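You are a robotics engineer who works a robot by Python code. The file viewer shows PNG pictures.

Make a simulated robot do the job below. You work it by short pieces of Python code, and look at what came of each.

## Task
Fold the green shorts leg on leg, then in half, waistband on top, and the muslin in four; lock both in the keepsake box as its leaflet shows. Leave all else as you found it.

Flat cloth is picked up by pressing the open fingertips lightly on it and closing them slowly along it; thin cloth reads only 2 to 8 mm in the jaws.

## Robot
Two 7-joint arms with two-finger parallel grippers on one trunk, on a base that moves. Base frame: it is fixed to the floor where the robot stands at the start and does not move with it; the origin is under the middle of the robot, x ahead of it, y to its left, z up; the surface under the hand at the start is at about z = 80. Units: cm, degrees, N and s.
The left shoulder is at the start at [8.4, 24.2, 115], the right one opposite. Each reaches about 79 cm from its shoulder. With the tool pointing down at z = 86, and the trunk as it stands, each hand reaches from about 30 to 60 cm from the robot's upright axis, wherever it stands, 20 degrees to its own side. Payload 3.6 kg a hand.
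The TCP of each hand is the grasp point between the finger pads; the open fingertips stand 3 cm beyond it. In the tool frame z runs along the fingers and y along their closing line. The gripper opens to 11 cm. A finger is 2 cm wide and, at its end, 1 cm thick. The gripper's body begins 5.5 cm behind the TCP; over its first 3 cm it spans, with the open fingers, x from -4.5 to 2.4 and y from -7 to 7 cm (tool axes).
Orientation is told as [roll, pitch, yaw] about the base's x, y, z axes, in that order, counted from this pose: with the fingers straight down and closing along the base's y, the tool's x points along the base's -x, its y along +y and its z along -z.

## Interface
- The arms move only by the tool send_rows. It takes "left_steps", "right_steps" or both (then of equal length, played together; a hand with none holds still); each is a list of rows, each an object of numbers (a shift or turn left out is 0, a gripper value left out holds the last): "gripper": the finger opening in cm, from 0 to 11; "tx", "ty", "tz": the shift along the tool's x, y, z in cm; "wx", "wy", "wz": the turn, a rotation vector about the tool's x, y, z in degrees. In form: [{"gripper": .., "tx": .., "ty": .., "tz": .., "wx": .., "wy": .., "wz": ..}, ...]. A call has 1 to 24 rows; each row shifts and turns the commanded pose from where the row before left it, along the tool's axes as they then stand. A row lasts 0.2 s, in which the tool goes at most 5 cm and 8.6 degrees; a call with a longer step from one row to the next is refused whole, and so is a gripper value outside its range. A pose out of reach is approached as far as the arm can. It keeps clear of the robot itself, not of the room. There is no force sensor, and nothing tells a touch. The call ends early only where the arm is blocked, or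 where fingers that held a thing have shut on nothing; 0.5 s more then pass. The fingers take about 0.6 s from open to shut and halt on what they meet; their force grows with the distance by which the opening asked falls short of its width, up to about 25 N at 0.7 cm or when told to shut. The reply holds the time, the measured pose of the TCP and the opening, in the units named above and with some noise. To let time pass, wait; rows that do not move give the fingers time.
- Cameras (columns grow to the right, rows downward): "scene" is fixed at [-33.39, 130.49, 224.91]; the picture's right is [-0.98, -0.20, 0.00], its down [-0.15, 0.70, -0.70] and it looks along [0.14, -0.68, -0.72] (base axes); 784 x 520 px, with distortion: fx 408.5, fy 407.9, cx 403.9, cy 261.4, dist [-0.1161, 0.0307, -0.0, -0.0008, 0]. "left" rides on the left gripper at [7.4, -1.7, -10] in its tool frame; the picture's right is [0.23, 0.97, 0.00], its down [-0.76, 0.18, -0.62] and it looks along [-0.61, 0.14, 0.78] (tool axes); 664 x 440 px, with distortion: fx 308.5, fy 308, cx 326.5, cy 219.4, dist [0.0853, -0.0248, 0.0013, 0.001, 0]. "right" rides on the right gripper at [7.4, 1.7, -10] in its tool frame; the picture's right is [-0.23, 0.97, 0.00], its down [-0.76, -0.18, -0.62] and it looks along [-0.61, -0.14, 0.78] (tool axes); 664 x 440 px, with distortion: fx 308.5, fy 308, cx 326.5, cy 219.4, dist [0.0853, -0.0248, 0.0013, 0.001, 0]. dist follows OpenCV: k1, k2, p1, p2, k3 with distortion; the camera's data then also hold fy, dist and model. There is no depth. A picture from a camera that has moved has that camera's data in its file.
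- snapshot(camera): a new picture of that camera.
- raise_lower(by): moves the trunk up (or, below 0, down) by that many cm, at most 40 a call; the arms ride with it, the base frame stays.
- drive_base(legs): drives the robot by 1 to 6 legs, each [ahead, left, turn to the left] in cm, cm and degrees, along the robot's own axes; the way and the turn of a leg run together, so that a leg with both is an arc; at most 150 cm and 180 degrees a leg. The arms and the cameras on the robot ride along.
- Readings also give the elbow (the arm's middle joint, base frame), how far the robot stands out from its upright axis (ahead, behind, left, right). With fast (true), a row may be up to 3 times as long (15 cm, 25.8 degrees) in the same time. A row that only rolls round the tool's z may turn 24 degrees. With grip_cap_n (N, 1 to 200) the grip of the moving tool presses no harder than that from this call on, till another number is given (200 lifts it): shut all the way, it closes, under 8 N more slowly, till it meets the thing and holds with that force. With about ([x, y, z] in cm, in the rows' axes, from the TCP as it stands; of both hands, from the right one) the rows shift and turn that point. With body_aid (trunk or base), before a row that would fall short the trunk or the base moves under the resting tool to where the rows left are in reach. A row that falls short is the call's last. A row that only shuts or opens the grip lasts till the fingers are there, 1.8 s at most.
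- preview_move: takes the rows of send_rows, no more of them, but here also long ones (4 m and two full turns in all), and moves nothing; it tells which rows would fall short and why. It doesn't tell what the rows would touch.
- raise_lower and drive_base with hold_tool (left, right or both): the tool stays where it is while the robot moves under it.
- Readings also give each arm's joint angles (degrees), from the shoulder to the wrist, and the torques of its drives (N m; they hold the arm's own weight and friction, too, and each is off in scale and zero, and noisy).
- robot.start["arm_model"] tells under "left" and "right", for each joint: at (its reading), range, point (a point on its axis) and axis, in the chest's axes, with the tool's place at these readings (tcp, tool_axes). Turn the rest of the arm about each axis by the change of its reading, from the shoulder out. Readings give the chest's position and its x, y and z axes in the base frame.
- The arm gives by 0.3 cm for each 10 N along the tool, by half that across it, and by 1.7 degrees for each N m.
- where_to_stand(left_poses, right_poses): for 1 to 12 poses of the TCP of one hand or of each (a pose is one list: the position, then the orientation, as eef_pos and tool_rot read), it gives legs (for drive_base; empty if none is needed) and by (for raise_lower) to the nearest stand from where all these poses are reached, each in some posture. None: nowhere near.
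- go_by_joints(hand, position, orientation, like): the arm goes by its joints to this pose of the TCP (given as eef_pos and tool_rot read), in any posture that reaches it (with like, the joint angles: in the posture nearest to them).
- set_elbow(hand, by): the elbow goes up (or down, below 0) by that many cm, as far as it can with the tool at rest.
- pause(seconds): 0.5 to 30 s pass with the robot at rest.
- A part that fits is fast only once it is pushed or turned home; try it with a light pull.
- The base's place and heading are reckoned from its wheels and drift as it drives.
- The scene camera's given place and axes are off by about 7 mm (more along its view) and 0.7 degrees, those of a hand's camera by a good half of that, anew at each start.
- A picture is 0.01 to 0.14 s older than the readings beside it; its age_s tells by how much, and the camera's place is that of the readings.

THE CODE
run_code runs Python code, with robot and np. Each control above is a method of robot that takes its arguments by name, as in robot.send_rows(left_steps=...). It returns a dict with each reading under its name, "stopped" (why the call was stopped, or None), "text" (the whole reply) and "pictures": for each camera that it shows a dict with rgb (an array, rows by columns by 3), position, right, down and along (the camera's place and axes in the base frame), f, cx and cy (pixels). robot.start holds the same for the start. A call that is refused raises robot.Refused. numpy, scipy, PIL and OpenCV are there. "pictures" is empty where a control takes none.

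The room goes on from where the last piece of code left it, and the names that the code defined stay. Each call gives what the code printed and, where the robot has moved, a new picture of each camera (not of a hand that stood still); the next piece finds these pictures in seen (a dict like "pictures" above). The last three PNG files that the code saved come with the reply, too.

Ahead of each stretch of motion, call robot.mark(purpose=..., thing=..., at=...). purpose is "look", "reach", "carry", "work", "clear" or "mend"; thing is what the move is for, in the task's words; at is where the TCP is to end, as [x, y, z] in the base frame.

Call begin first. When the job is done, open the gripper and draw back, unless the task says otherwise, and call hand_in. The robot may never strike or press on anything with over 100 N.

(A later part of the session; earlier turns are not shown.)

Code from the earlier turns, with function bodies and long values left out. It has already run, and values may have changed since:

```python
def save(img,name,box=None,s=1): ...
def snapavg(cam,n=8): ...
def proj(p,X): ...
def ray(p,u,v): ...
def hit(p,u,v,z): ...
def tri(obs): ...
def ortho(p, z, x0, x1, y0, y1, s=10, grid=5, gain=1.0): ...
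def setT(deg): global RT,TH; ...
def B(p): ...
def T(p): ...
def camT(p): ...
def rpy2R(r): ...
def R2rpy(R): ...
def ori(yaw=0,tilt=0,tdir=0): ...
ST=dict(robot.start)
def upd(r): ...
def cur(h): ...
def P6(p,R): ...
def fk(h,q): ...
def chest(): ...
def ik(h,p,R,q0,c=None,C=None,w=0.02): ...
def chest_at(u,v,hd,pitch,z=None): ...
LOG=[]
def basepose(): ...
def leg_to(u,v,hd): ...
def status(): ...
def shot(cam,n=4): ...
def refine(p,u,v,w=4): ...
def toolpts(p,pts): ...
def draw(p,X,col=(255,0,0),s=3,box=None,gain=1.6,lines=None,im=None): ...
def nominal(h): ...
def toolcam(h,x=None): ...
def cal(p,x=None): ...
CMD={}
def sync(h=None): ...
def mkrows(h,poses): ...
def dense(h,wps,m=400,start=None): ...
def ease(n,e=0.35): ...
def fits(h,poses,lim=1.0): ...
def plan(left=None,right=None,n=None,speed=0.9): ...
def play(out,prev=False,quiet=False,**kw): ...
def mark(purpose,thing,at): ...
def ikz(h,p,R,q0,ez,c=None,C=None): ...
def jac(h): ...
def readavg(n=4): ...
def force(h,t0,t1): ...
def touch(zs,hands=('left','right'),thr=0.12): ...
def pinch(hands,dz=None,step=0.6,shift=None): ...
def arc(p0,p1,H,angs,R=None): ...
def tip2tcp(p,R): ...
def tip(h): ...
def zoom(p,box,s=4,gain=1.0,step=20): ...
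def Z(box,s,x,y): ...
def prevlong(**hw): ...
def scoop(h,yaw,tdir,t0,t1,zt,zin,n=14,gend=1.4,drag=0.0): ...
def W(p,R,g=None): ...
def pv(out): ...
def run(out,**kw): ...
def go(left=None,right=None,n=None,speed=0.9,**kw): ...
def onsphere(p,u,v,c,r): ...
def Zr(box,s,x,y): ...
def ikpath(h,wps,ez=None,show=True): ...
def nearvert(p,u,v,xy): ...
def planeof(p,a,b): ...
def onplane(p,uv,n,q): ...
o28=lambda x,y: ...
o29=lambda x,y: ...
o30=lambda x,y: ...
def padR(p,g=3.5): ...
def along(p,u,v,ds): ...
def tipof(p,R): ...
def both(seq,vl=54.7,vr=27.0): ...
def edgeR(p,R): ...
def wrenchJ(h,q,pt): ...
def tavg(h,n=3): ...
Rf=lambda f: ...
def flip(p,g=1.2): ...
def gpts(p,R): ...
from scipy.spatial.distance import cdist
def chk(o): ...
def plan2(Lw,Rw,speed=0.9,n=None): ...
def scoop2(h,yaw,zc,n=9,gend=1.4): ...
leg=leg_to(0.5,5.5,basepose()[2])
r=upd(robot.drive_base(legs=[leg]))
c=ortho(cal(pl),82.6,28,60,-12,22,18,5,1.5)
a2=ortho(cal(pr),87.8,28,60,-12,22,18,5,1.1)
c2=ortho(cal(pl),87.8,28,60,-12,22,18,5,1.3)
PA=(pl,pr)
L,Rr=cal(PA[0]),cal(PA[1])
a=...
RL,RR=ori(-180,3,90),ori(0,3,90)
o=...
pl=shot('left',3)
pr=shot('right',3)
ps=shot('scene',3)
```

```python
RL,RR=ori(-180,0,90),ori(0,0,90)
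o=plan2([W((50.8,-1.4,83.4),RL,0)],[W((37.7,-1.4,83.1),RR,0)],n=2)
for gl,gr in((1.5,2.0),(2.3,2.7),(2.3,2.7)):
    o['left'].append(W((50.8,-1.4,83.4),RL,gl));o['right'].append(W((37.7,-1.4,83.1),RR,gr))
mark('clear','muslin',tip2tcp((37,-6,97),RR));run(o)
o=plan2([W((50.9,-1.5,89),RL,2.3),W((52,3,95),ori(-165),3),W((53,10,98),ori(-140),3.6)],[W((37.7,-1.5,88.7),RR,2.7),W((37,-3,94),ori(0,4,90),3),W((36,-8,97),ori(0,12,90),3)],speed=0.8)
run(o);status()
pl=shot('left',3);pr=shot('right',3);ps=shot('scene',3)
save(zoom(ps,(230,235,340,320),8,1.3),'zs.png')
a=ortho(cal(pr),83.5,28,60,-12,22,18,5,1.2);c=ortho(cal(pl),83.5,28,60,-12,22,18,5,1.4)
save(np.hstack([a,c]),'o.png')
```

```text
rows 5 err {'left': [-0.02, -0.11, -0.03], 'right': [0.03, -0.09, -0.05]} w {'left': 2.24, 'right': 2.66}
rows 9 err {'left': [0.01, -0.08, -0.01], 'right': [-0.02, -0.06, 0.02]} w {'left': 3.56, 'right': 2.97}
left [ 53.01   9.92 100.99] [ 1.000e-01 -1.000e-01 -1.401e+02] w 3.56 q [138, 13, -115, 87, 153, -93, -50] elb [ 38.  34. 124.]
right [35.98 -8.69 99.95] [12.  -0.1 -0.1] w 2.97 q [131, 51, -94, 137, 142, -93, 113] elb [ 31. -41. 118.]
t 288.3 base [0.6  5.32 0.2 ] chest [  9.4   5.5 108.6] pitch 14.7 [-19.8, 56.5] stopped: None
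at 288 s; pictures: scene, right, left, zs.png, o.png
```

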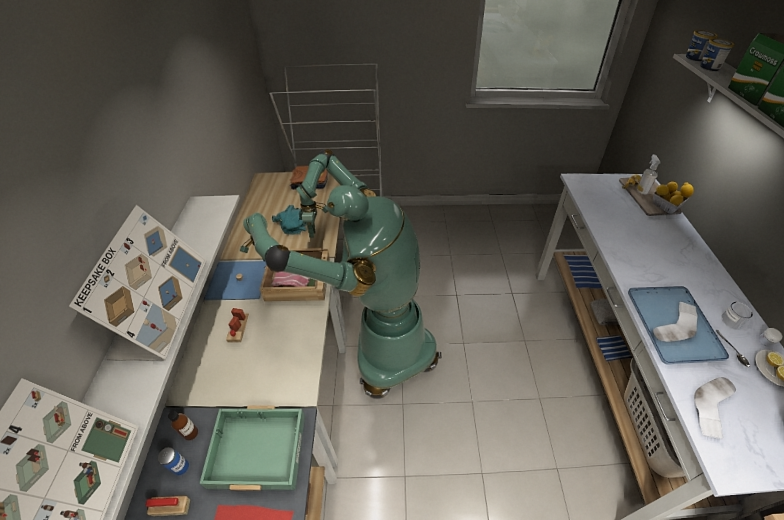

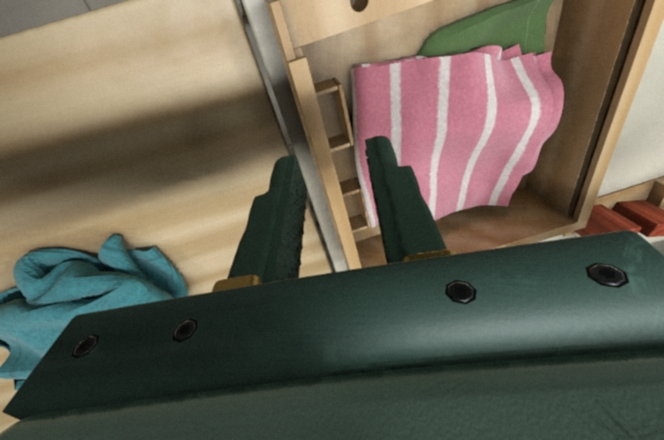

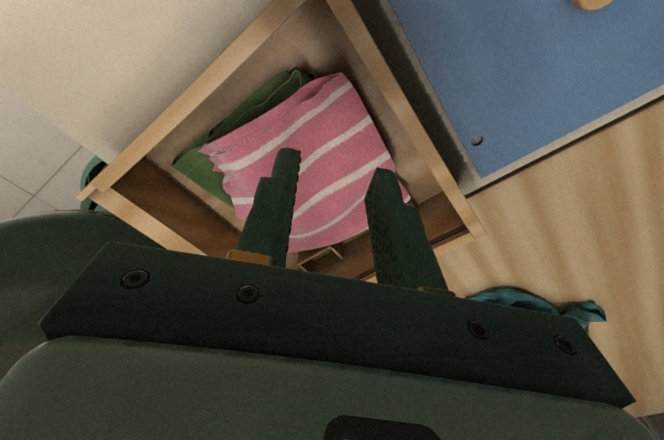

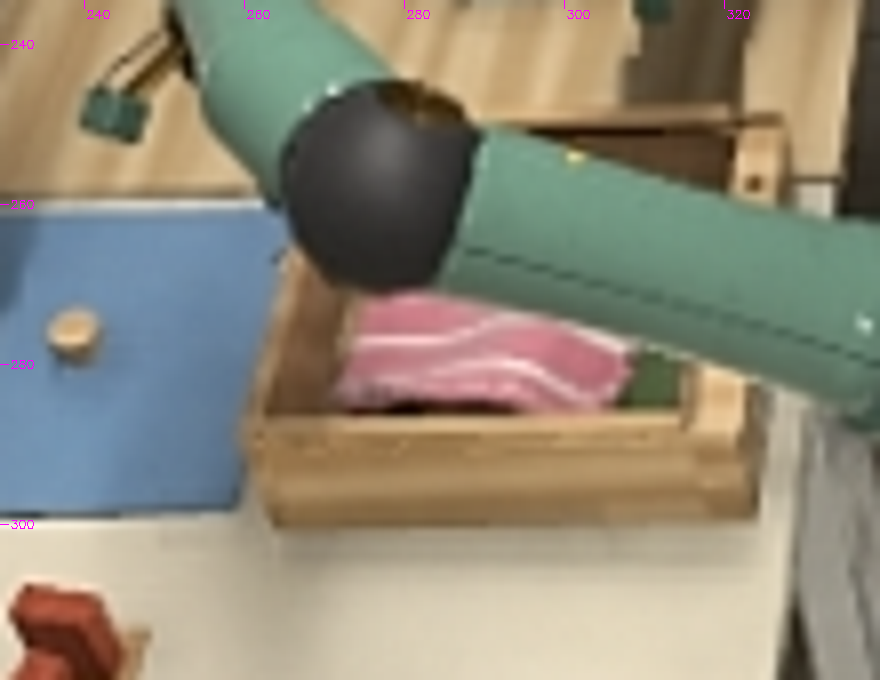

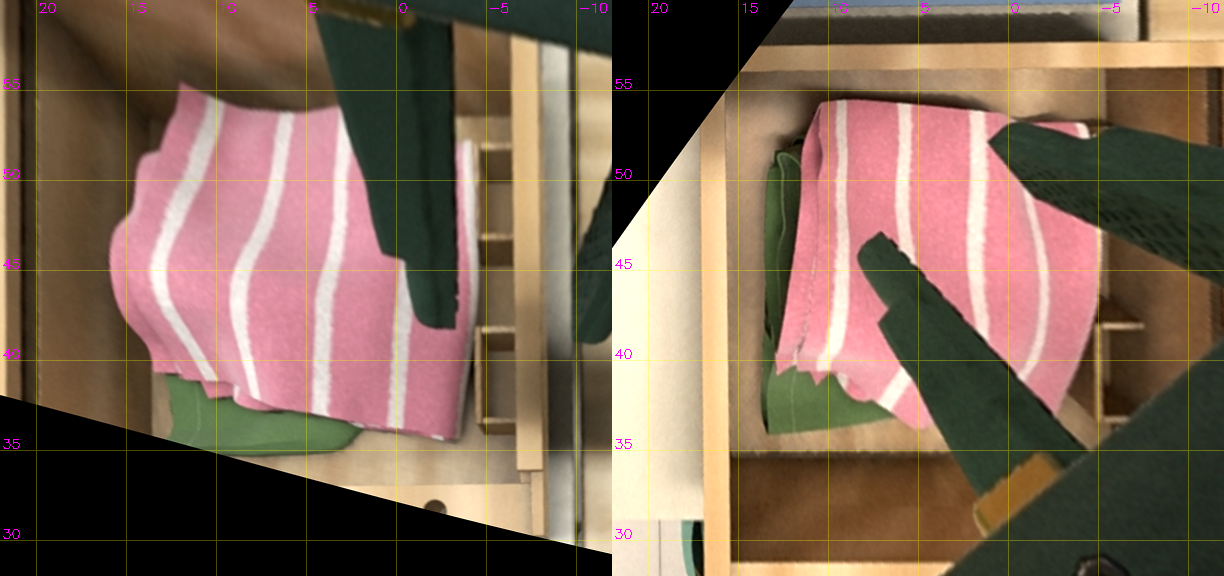

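```python
save(zoom(pr,(330,20,590,250),4,1.1,20),'zr.png')
save(zoom(pl,(160,50,430,270),4,1.4,20),'zl.png')
print(cal(pl)['position'],cal(pr)['position'])
PB=(pl,pr,ps)
```

```text
[ 57.38141029  16.34003804 111.04542203] [ 29.1566468   -9.42793462 109.51730783]
at 288 s; pictures: zr.png, zl.png
```

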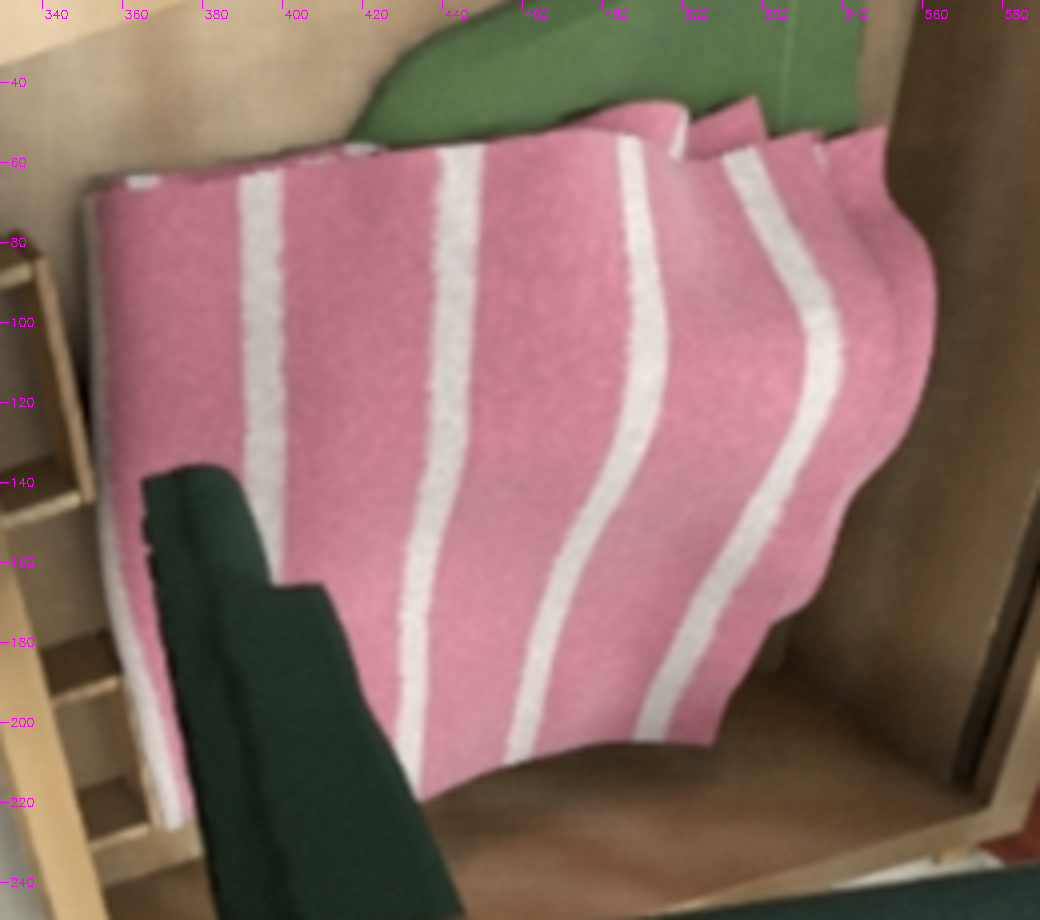

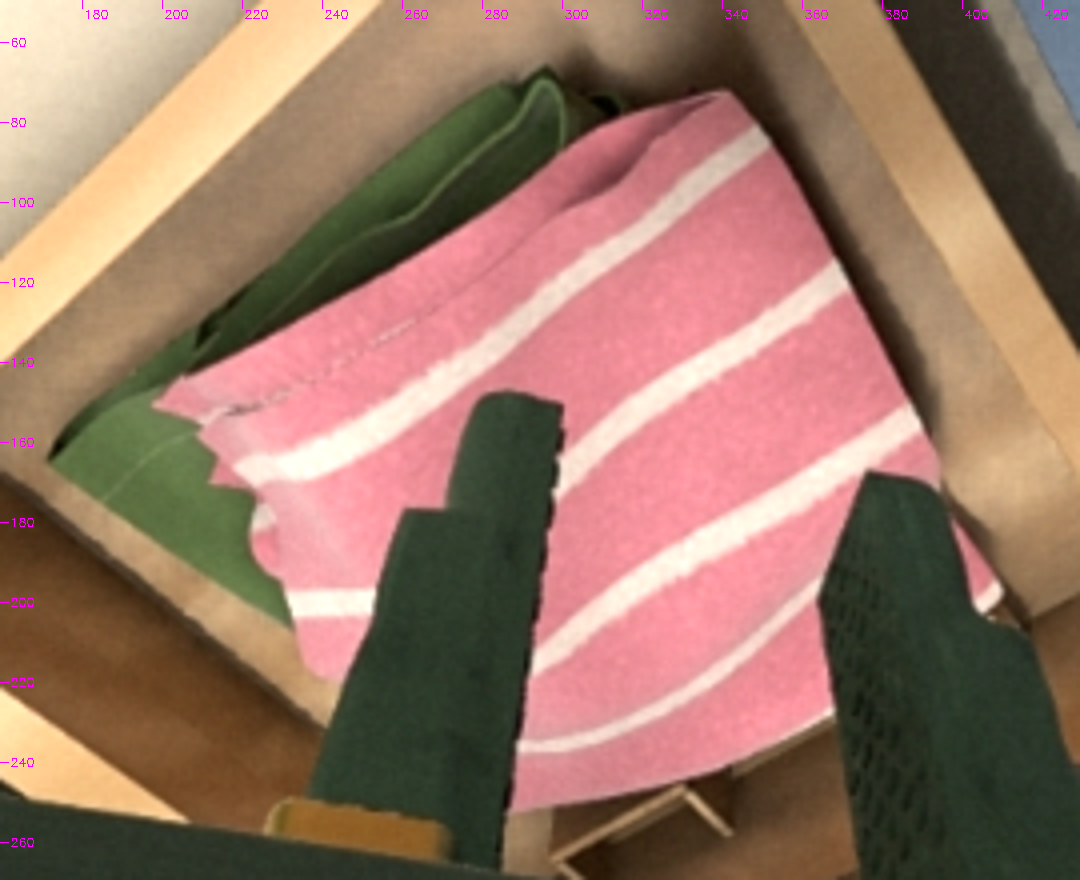

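```python
def stereo(pa,A,pb,Bl,zs=np.arange(80,91,0.05)):
    Bl=np.array(Bl,float);D=np.vstack([np.linspace(Bl[i],Bl[i+1],30) for i in range(len(Bl)-1)])
    for a in A:
        X=np.array([hit(pa,a[0],a[1],z) for z in zs]);d=cdist(proj(pb,X),D).min(1);i=d.argmin()
        print(a,np.round(X[i],1),round(d[i],1))
L,Rr=cal(pl),cal(pr)
print('stripe1');stereo(Rr,[(514,58),(524,76),(533,95),(535,110),(531,127),(521,148),(510,166),(499,184),(492,203)],L,[(219,166),(232,166),(248,159),(265,149),(283,135),(298,122),(318,108),(335,93),(350,83)])
print('stripe2');stereo(Rr,[(487,55),(492,100),(490,120),(481,143),(470,163),(462,186),(459,209)],L,[(231,200),(252,200),(275,189),(299,169),(317,152),(345,135),(369,118)])
print('stripe3');stereo(Rr,[(442,110),(439,135),(434,160),(432,190),(432,215)],L,[(293,214),(316,196),(345,179),(387,154)])
```

```text
stripe1
(514, 58) [39.1 10.6 83. ] 2.0
(524, 76) [40.3 10.7 84.4] 0.2
(533, 95) [41.6 10.7 85.8] 0.3
(535, 110) [42.6 10.5 86.5] 0.2
(531, 127) [43.9 10.3 86.7] 0.2
(521, 148) [46.  10.  86.4] 0.2
(510, 166) [48.2  9.8 85.6] 0.3
(499, 184) [50.7  9.6 84.7] 0.1
(492, 203) [53.6  9.6 84.1] 0.4
stripe2
(487, 55) [37.7  7.4 84.2] 1.8
(492, 100) [40.7  6.9 86.1] 0.2
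(490, 120) [42.2  6.7 86.4] 0.2
(481, 143) [44.4  6.4 86. ] 0.3
(470, 163) [47.   6.3 84.8] 0.3
(462, 186) [50.2  6.1 83.9] 0.4
(459, 209) [53.3  5.9 83.8] 0.2
stripe3
(442, 110) [40.8  3.5 84.6] 17.5
(439, 135) [42.6  2.8 85.5] 1.6
(434, 160) [45.3  2.6 84.8] 0.3
(432, 190) [48.9  2.5 84.5] 0.4
(432, 215) [52.3  2.4 84.5] 0.6
at 288 s; pictures: none, as the robot has not moved
```

```python
for i,p in enumerate(LOG[-75:]):
    if p['cam']!='scene': print(len(LOG)-75+i,p['cam'],np.round(p['tcp'],1),end=' | ')
```

```text
91 left [47.  27.7 85.4] | 92 right [ 42.1   3.  100.9] | 93 left [47.  27.9 83.4] | 94 right [ 42.   3. 101.] | 95 left [47.1 32.7 90.6] | 96 right [ 42.1   3.  100.9] | 98 left [47.  27.6 85.5] | 99 right [ 42.1   3.  100.9] | 101 left [47.  27.6 85.5] | 102 right [ 42.1   3.  100.9] | 103 left [48.5 27.  83.3] | 104 left [48.5 27.2 83.3] | 105 right [ 42.    3.  100.9] | 106 left [48.6 28.4 87.1] | 107 right [ 42.1   3.  100.9] | 109 left [48.6 28.4 87.1] | 110 right [ 42.1   3.  100.9] | 111 left [54.8 25.5 87.8] | 113 right [ 42.1   3.  100.9] | 114 left [53.7 23.8 83.4] | 115 right [ 42.   3. 101.] | 116 left [52.3 24.  83.3] | 117 right [ 42.1   3.  100.9] | 118 left [51.1 27.  91.9] | 119 right [ 42.1   3.  100.9] | 121 left [ 46.5  42.  103.6] | 122 right [44.1 25.7 95.7] | 124 left [ 45.1  40.  103.6] | 125 right [44.1 25.6 95.7] | 127 left [ 45.1  40.  103.6] | 128 right [44.1 25.6 95.7] | 129 left [ 45.   40.  103.7] | 130 right [46.1 29.9 93.3] | 131 left [ 45.   40.  103.7] | 132 right [45.9 35.5 87.9] | 133 left [ 45.   40.  103.7] | 134 right [46.  35.4 87.9] | 135 left [54.6 22.7 93.2] | 136 right [41.6 23.7 91.1] | 140 left [54.8 48.1 87.4] | 141 right [42.  45.3 86.4] | 142 left [54.7 31.3 97. ] | 143 right [41.6 30.8 94.2] | 144 left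 [55.  48.4 85.4] | 145 right [41.7 45.3 84.9] | 146 left [54.  57.4 97. ] | 147 right [40.3 50.5 95. ] | 148 left [54.9 36.7 88.4] | 149 right [42.2 35.8 88.5] | 150 left [55.4 36.4 83.4] | 151 right [42.1 35.8 83.1] | 152 left [55.2 38.3 83.3] | 153 right [42.  37.7 83.1] | 154 left [55.2 35.  90.2] | 155 right [42.  34.5 90. ] | 157 left [50.7 10.4 98.5] | 158 right [37.6 10.3 98.2] | 160 left [50.7 -2.4 87.7] | 161 right [37.7 -2.3 87.3] | 163 left [ 53.    9.9 101. ] | 164 right [ 36.   -8.7 100. ] |
at 288 s; pictures: none, as the robot has not moved
```

```python
save(np.ascontiguousarray(zoom(LOG[136],(0,100,230,340),4,1.6,1000)[::-1,::-1]),'a.png')
save(zoom(LOG[161],(0,0,330,300),4,1.2,20),'b.png')
save(zoom(LOG[164],(240,0,440,110),6,1.1,20),'c.png')
```

```text
at 288 s; pictures: a.png, b.png, c.png
```

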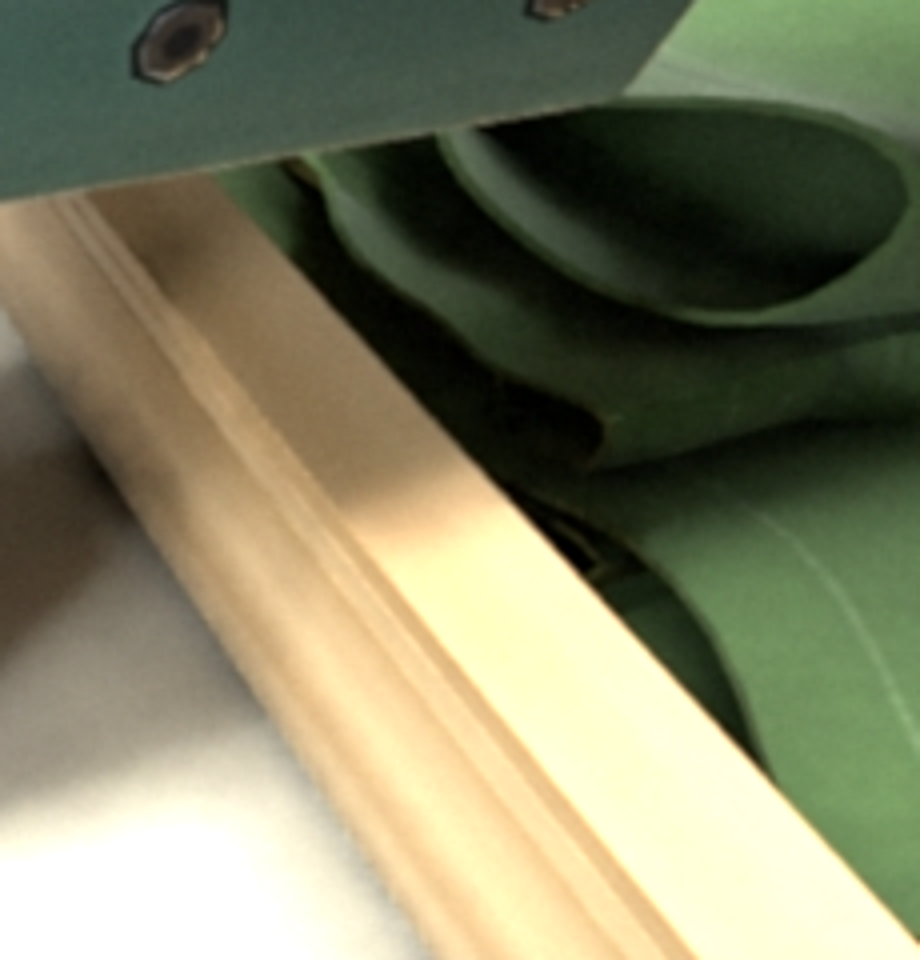

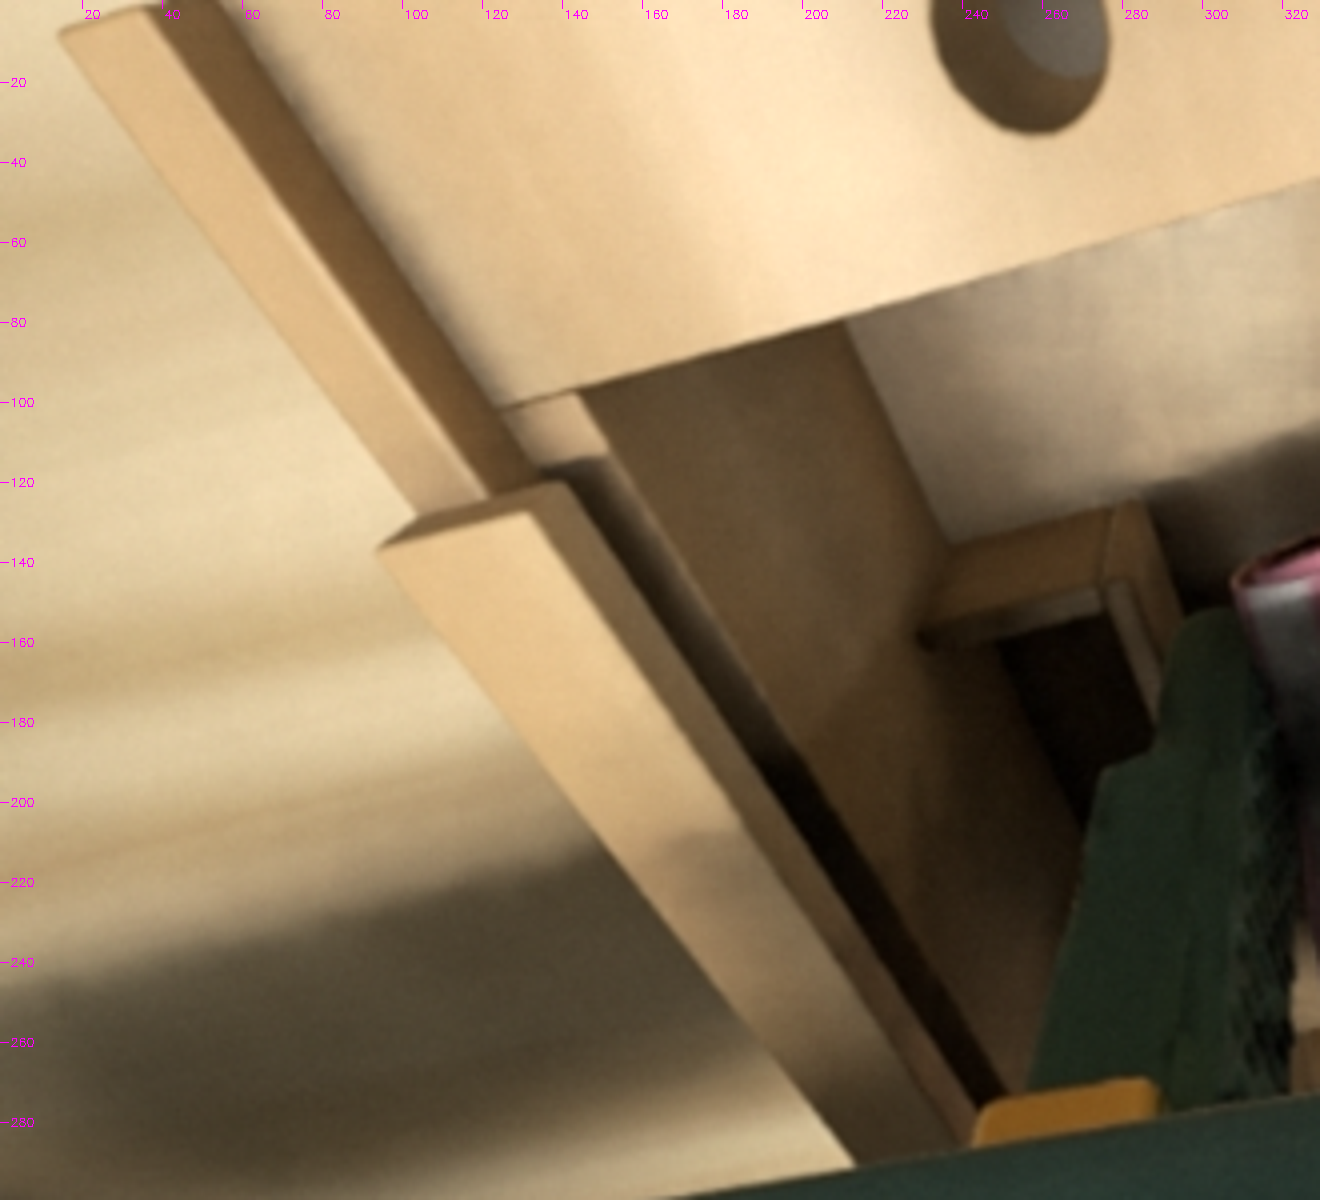

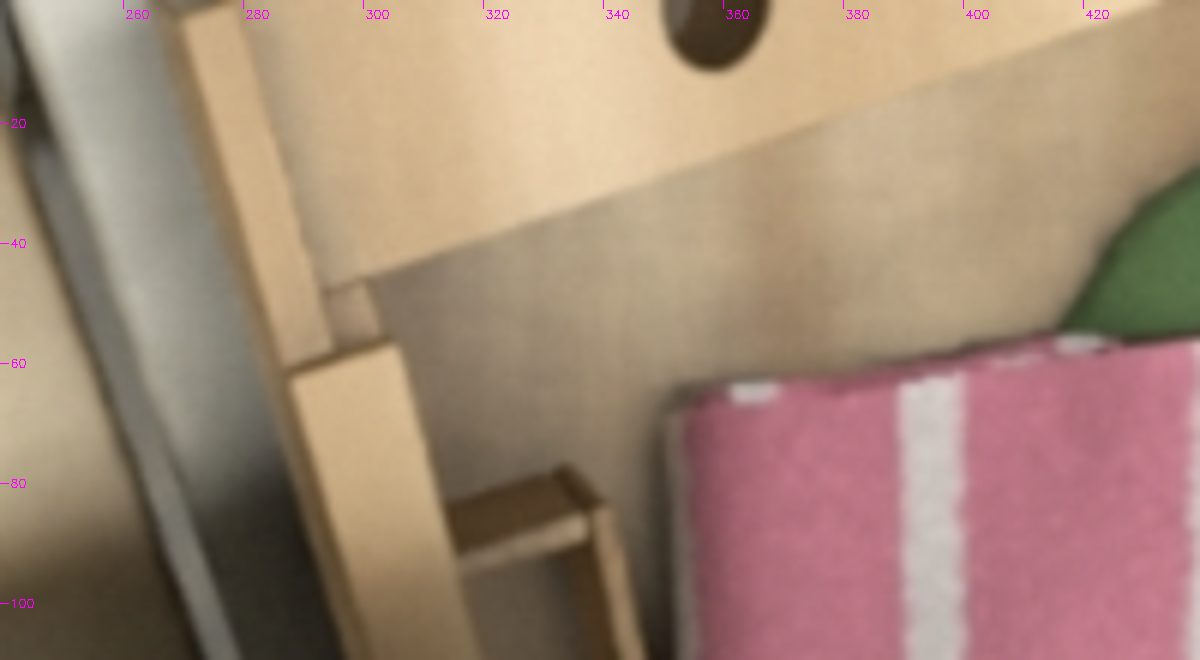

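```python
A,Bq,C=cal(LOG[161]),cal(LOG[164]),cal(LOG[158])
def t2(nm,obs):
    X,e=tri(obs);print(nm,np.round(X,2),np.round(e,1).tolist());return X
t2('wall inner corner',[(A,144,96.5),(Bq,300,45.7)])
t2('lip top inner front',[(A,131,127),(Bq,305.7,56)])
t2('lip top outer front',[(A,93.5,136.3),(Bq,288,62.3)])
t2('cheek top outer front',[(A,13.7,8),(Bq,270,2)])
t2('hole',[(A,254.5,6),(Bq,359,0.3),(C,26.3,59.5)])
t2('pocket near-left top',[(Bq,340.5,83.5),(C,100.5,135.5),(A,281,144)])
```

```text
wall inner corner [32.67 -7.21 86.58] [[0.1, 0.1], [-0.0, -0.1]]
lip top inner front [33.04 -7.17 88.12] [[0.1, 0.1], [-0.0, -0.0]]
lip top outer front [33.08 -8.33 88.06] [[0.4, 0.5], [-0.1, -0.3]]
cheek top outer front [30.1  -8.34 87.51] [[-0.3, -0.5], [0.0, 0.2]]
hole [31.28 -3.03 86.54] [[3.0, -0.3], [-0.8, -1.2], [-0.3, 1.4]]
pocket near-left top [36.65 -4.38 82.79] [[-0.3, -0.2], [-0.3, 1.0], [1.0, -1.2]]
at 288 s; pictures: none, as the robot has not moved
```

```python
Rp=ori(-90)
mark('work','muslin',tip2tcp((44,10.3,82.6),Rp))
go(left=[W((47,10.3,93),ori(-112),3.6),W((44,10.3,88),ori(-93),3.6),W((44,10.3,83.4),Rp,3.6)],speed=0.8)
touch([85.9,85.5,85.2,84.9,84.6],hands=('left',),thr=0.12)
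status()
pr=shot('right',3)
save(zoom(pr,(330,20,590,250),4,1.1,20),'zr.png')
```

```text
rows 10 err {'left': [-0.04, -0.13, 0.04]} w {'left': 3.56}
left 85.9 dz 0.1 F [0.7 1.  3.1] [13.59, 0.97, 3.93, -1.8, -0.04, 0.21, 0.02]
left 85.5 dz 0.21 F [1.4 0.9 5.6] [12.58, 0.63, 3.37, -1.29, 0.12, 0.21, 0.0]
left [44.1  10.18 85.71] [  0.3   0.1 -89.9] w 3.58 q [135, 10, -128, 113, 126, -60, 12] elb [ 39.  33. 122.]
right [35.99 -8.7  99.93] [11.9 -0.1 -0.1] w 2.97 q [131, 51, -94, 137, 143, -93, 113] elb [ 31. -41. 118.]
t 291.9 base [0.6  5.32 0.2 ] chest [  9.4   5.5 108.4] pitch 14.8 [-19.8, 56.5] stopped: None
at 292 s; pictures: scene, left, zr.png
```

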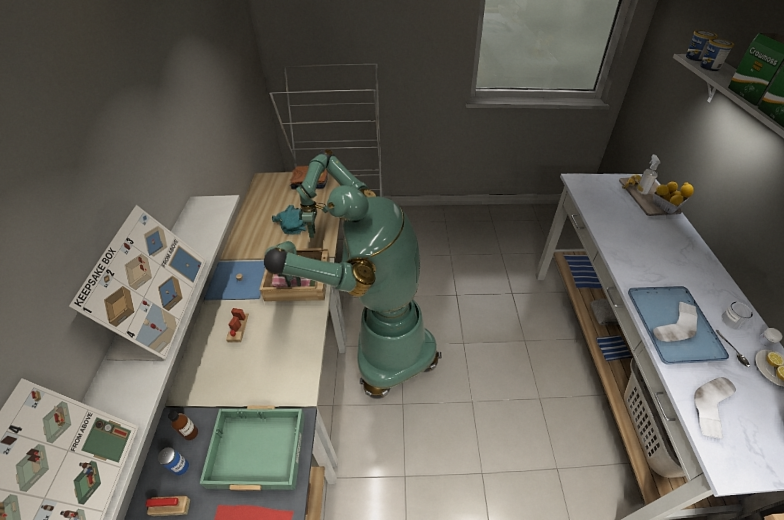

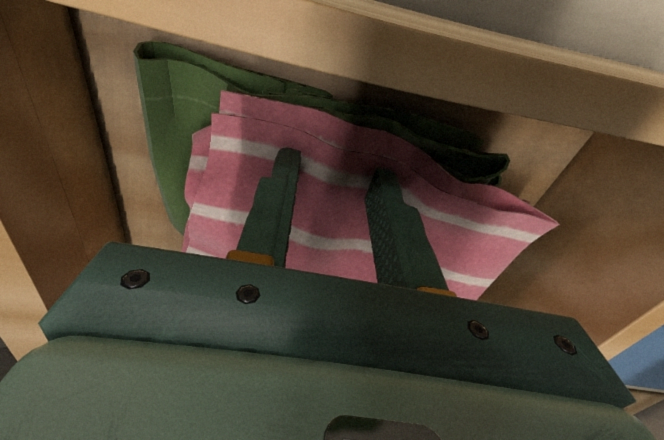

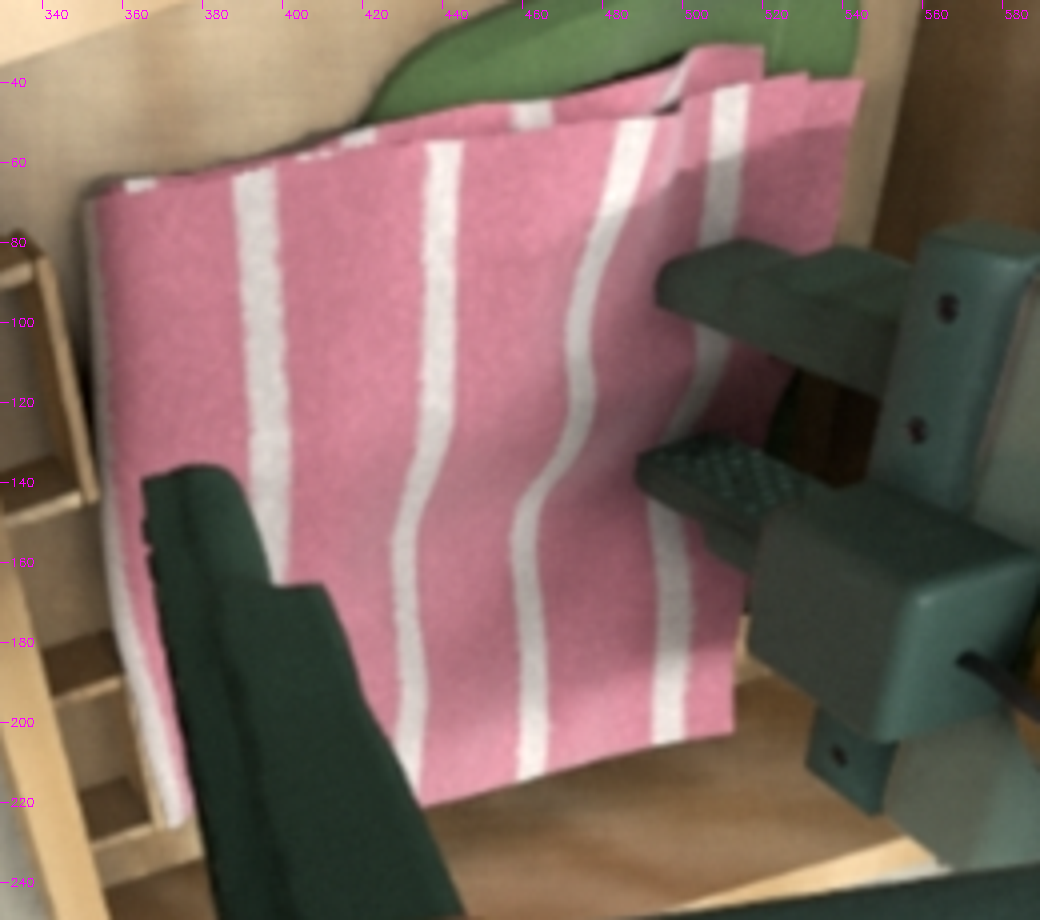

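```python
mark('reach','cedar block',tip2tcp((65,27.5,92),ori(-90,0,0)))
go(left=[W((44,10.4,88),Rp,3.6),W((48,14,94),Rp,4.5),W((58,23,95),Rp,6),W((65,27.5,92),Rp,6.5)],speed=0.8)
status()
pl=shot('left',4);pr=shot('right',3);ps=shot('scene',3)
save(zoom(pr,(330,20,590,250),4,1.1,20),'zr.png')
save(zoom(ps,(230,235,340,320),8,1.3),'zs.png')
save(zoom(pl,(230,0,470,240),4,1.5,20),'zl.png')
PC=(pl,pr,ps)
```

```text
!!! STOP stopped in row 12 (left hand): the arm was blocked; the commanded pose is now the measured one {'left': [-4.74, -2.89, 2.43]}
t: 294.9
left_eef_pos: [53.18, 37.53, 97.43]
left_tool_rot: [-0.6, -0.2, -77.3]
left_width: 6.36
left_joint angles: [131.5, 28.0, -118.5, 78.7, 146.5, -97.5, -18.1]
left_joint torques: [18.52, -1.43, 5.75, -3.33, -0.19, 0.09, 0.01]
left_elbow: [27.11, 49.51, 119.69]
right_eef_pos: [37.01, -0.35, 99.94]
right_tool_rot: [11.9, -0.1, 12.9]
right_width: 2.97
right_joint angles: [131.2, 51.2, -93.6, 137.3, 142.3, -92.9, 113.3]
right_joint torques: [10.37, -2.03, 5.5, -2.39, -0.05, 0.29, -0.14]
right_elbow: [39.41, -33.1, 117.62]
left joints allow a turn about the tool's z of: [200.0, -210.0]
trunk travel left (down, up): [-19.8, 56.5]
robot x, y, heading: [-0.62, 5.32, 13.2]
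stands out: [66.0, 31.0, 44.0, 53.0]
chest position: [7.91, 7.49, 108.51]
chest axes: [[0.9421, 0.219, -0.2539], [-0.2264, 0.974, -0.0002], [0.2473, 0.0577, 0.9672]]
stopped in row 12 (left hand): the arm was blocked; the commanded pose is now the measured one
Traceback (most recent call last):
  File "code127", line 2, in <module>
    go(left=[W((44,10.4,88),Rp,3.6),W((48,14,94),Rp,4.5),W((58,23,95),Rp,6),W((65,27.5,92),Rp,6.5)],speed=0.8)
    ~~^^^^^^^^^^^^^^^^^^^^^^^^^^^^^^^^^^^^^^^^^^^^^^^^^^^^^^^^^^^^^^^^^^^^^^^^^^^^^^^^^^^^^^^^^^^^^^^^^^^^^^^^
  File "code33", line 11, in go
    def go(left=None,right=None,n=None,speed=0.9,**kw): return run(plan(left,right,n,speed),**kw)
                                                               ~~~^^^^^^^^^^^^^^^^^^^^^^^^^^^^^^^
  File "code33", line 10, in run
    return play(out,**kw)
  File "code11", line 47, in play
    print('!!! STOP',r['stopped'],err);print(r['text']);sync();raise RuntimeError('stopped')
                                                               ^^^^^^^^^^^^^^^^^^^^^^^^^^^^^
RuntimeError: stopped
at 295 s; pictures: scene, left
```

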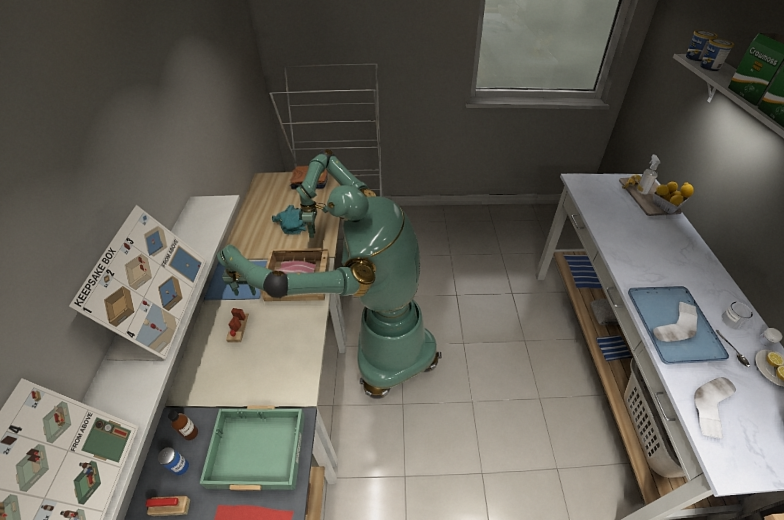

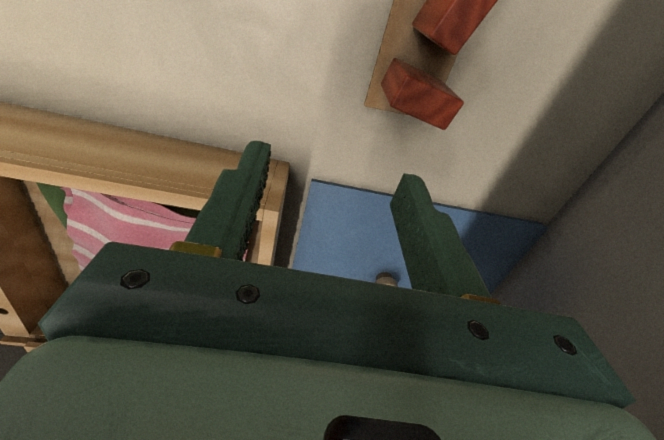

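```python
status()
p0=PB[2];p1=shot('scene',4)
d=np.abs(np.asarray(p1['rgb'],float)-np.asarray(p0['rgb'],float)).max(2)
dd=dict(p1);dd['rgb']=np.clip(np.dstack([d]*3)*4,0,255)
bx=(0,180,330,520)
save(np.hstack([zoom(p1,bx,2,1.1,1000),zoom(dd,bx,2,1.0,1000)]),'cmp.png')
def boxd(P,lo,hi):
    P=np.atleast_2d(P);return np.linalg.norm(np.maximum(np.maximum(np.array(lo)-P,P-np.array(hi)),0),axis=1)
OBS={'shelf':((64.5,-10,118.4),(90,200,121)),'leaflet':((66,-5,120),(90,200,150)),'caddy':((32,67,80),(64,102,87.5))}
def clearance(h,rows,show=True):
    q=np.array(ST[h+'_joint angles'],float);best={}
    for p,R,g in rows:
        q,e,pts=ik(h,np.array(p,float),R,q);wr=p-19*R[:,2];el=np.array(pts[3])
        S=[(wr,4.8),(p-14*R[:,2],4.8)]+[(wr+(el-wr)*f,4.8) for f in(.15,.3,.5,.75)]+[(el,6)]+[(x,0.5) for x in gpts(p,R)]
        P=np.array([s[0] for s in S]);r=np.array([s[1] for s in S])
        for k,(lo,hi) in OBS.items(): best[k]=min(best.get(k,99),float((boxd(P,lo,hi)-r).min()))
    if show: print(h,'clear',{k:round(v,1) for k,v in best.items() if v<15},'q',np.round(q),'elb',np.round(el))
    return min(best.values())
def run(out,minc=1.5,**kw):
    if not pv(out): raise RuntimeError('not in reach; nothing moved')
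    for h in out:
        if clearance(h,out[h])<minc: raise RuntimeError('too near; nothing moved')
    return play(out,**kw)
print(clearance('left',[CMD['left']]))
pl=shot('left',4);pr=shot('right',3)
save(zoom(pr,(330,20,590,250),4,1.1,20),'zr.png')
save(zoom(pl,(340,0,520,150),6,1.6,10),'zl.png')
PC=(pl,pr,p1)
```

```text
left [60.26 24.61 97.43] [ -0.6  -0.2 -90.3] w 6.36 q [132, 28, -118, 79, 146, -98, -18] elb [ 38.  42. 120.]
right [35.98 -8.67 99.94] [11.9 -0.1 -0.1] w 2.97 q [131, 51, -94, 137, 142, -93, 113] elb [ 31. -41. 118.]
t 294.9 base [0.59 5.32 0.2 ] chest [  9.4   5.5 108.5] pitch 14.7 [-19.8, 56.5] stopped: stopped in row 12 (left hand): the arm was blocked; the commanded pose is now the measured one
left clear {'shelf': -0.3, 'leaflet': 1.8} q [ 131.   28. -118.   78.  146.  -98.  -18.] elb [ 38.  42. 120.]
-0.3036243822815594
at 295 s; pictures: cmp.png, zr.png, zl.png
```

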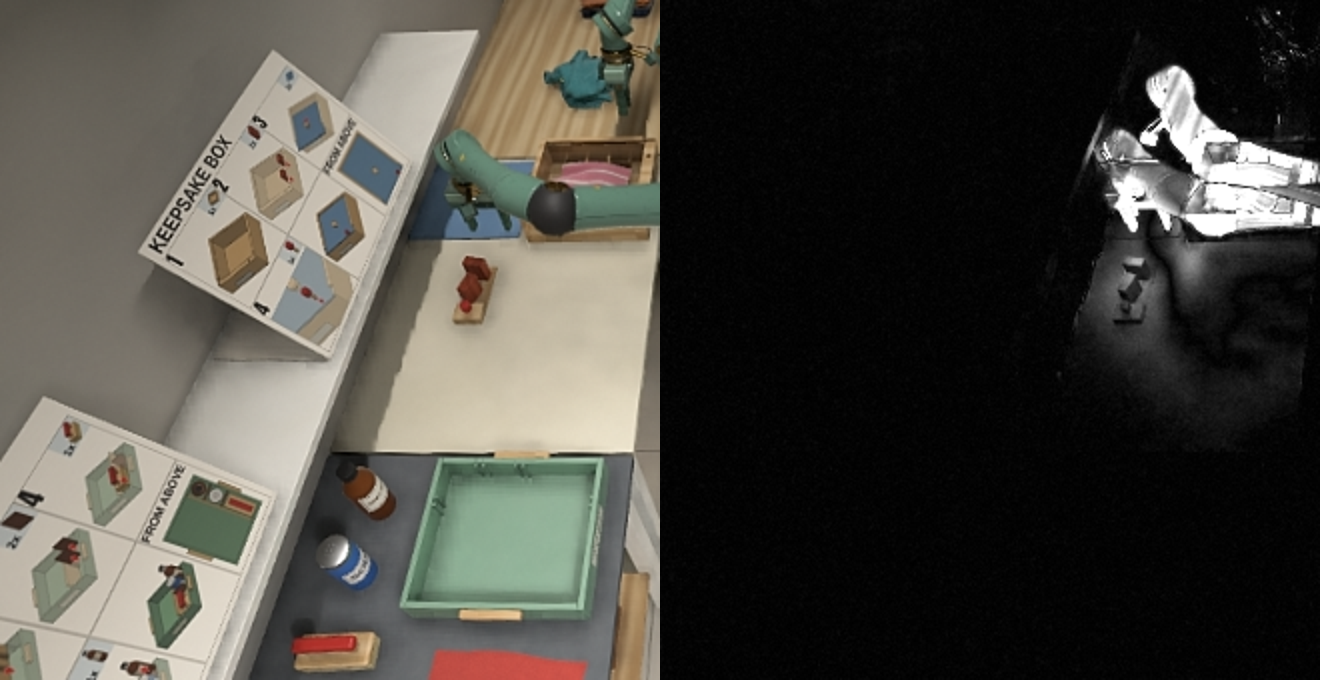

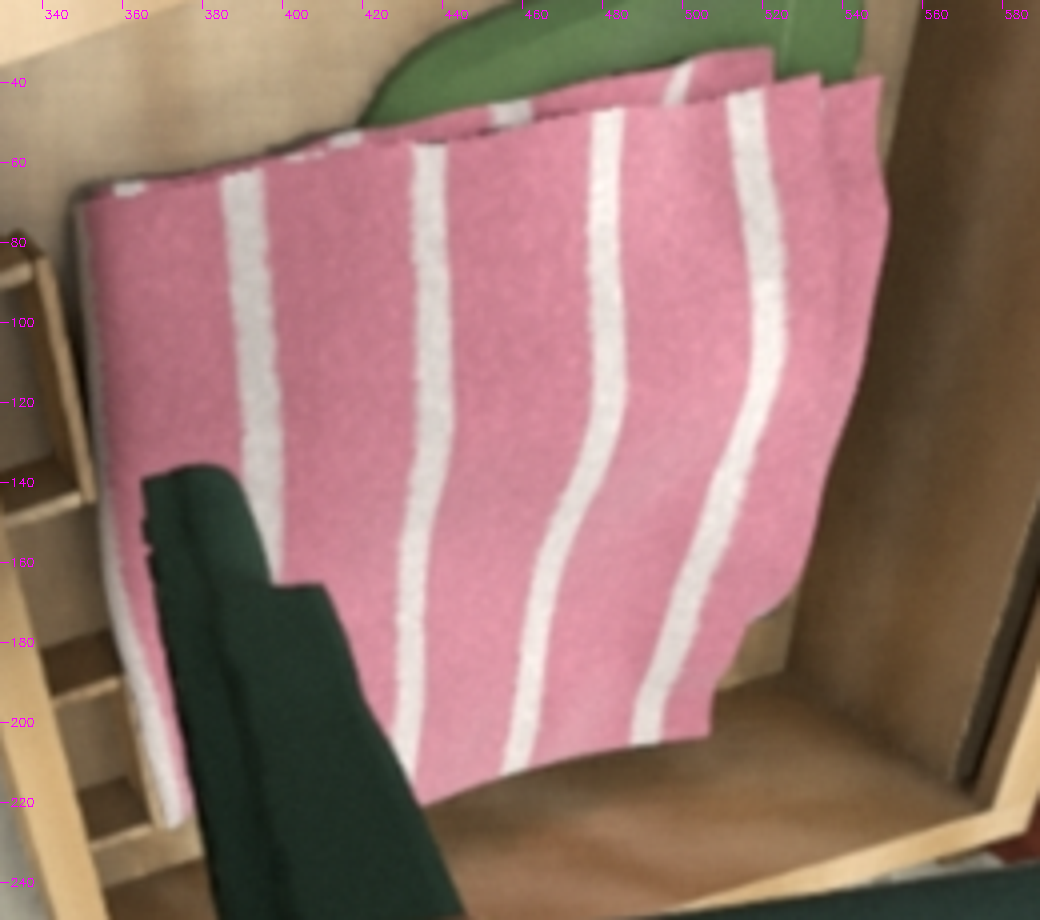

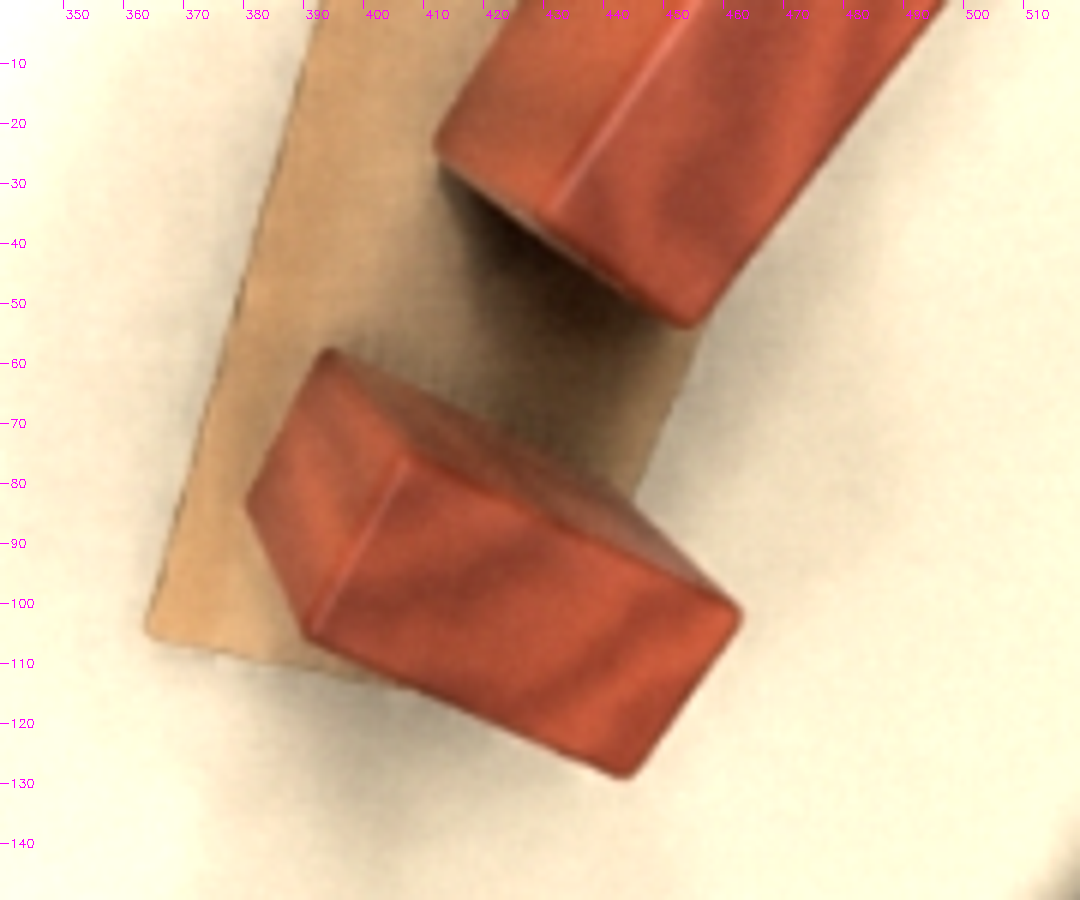

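```python
Rr=cal(PC[1])
for uv in[(515,45),(521,80),(522,100),(518,120),(510,145),(500,175),(491,203)]:
    d=ray(Rr,*uv);t=(10.6-Rr['position'][1])/d[1];print(np.round(Rr['position']+t*d,1),end=' ')
print()
save(zoom(LOG[111],(450,0,664,280),4,1.5,20),'a.png')
save(zoom(LOG[118],(470,0,664,250),4,1.5,20),'b.png')
save(zoom(LOG[121],(400,120,540,280),6,1.4,10),'c.png')
```

```text
[38.1 10.6 82.9] [40.7 10.6 84.2] [42.2 10.6 84.7] [44.1 10.6 84.7] [46.8 10.6 84.2] [50.7 10.6 83.4] [55.1 10.6 82.5]
at 295 s; pictures: a.png, b.png, c.png
```

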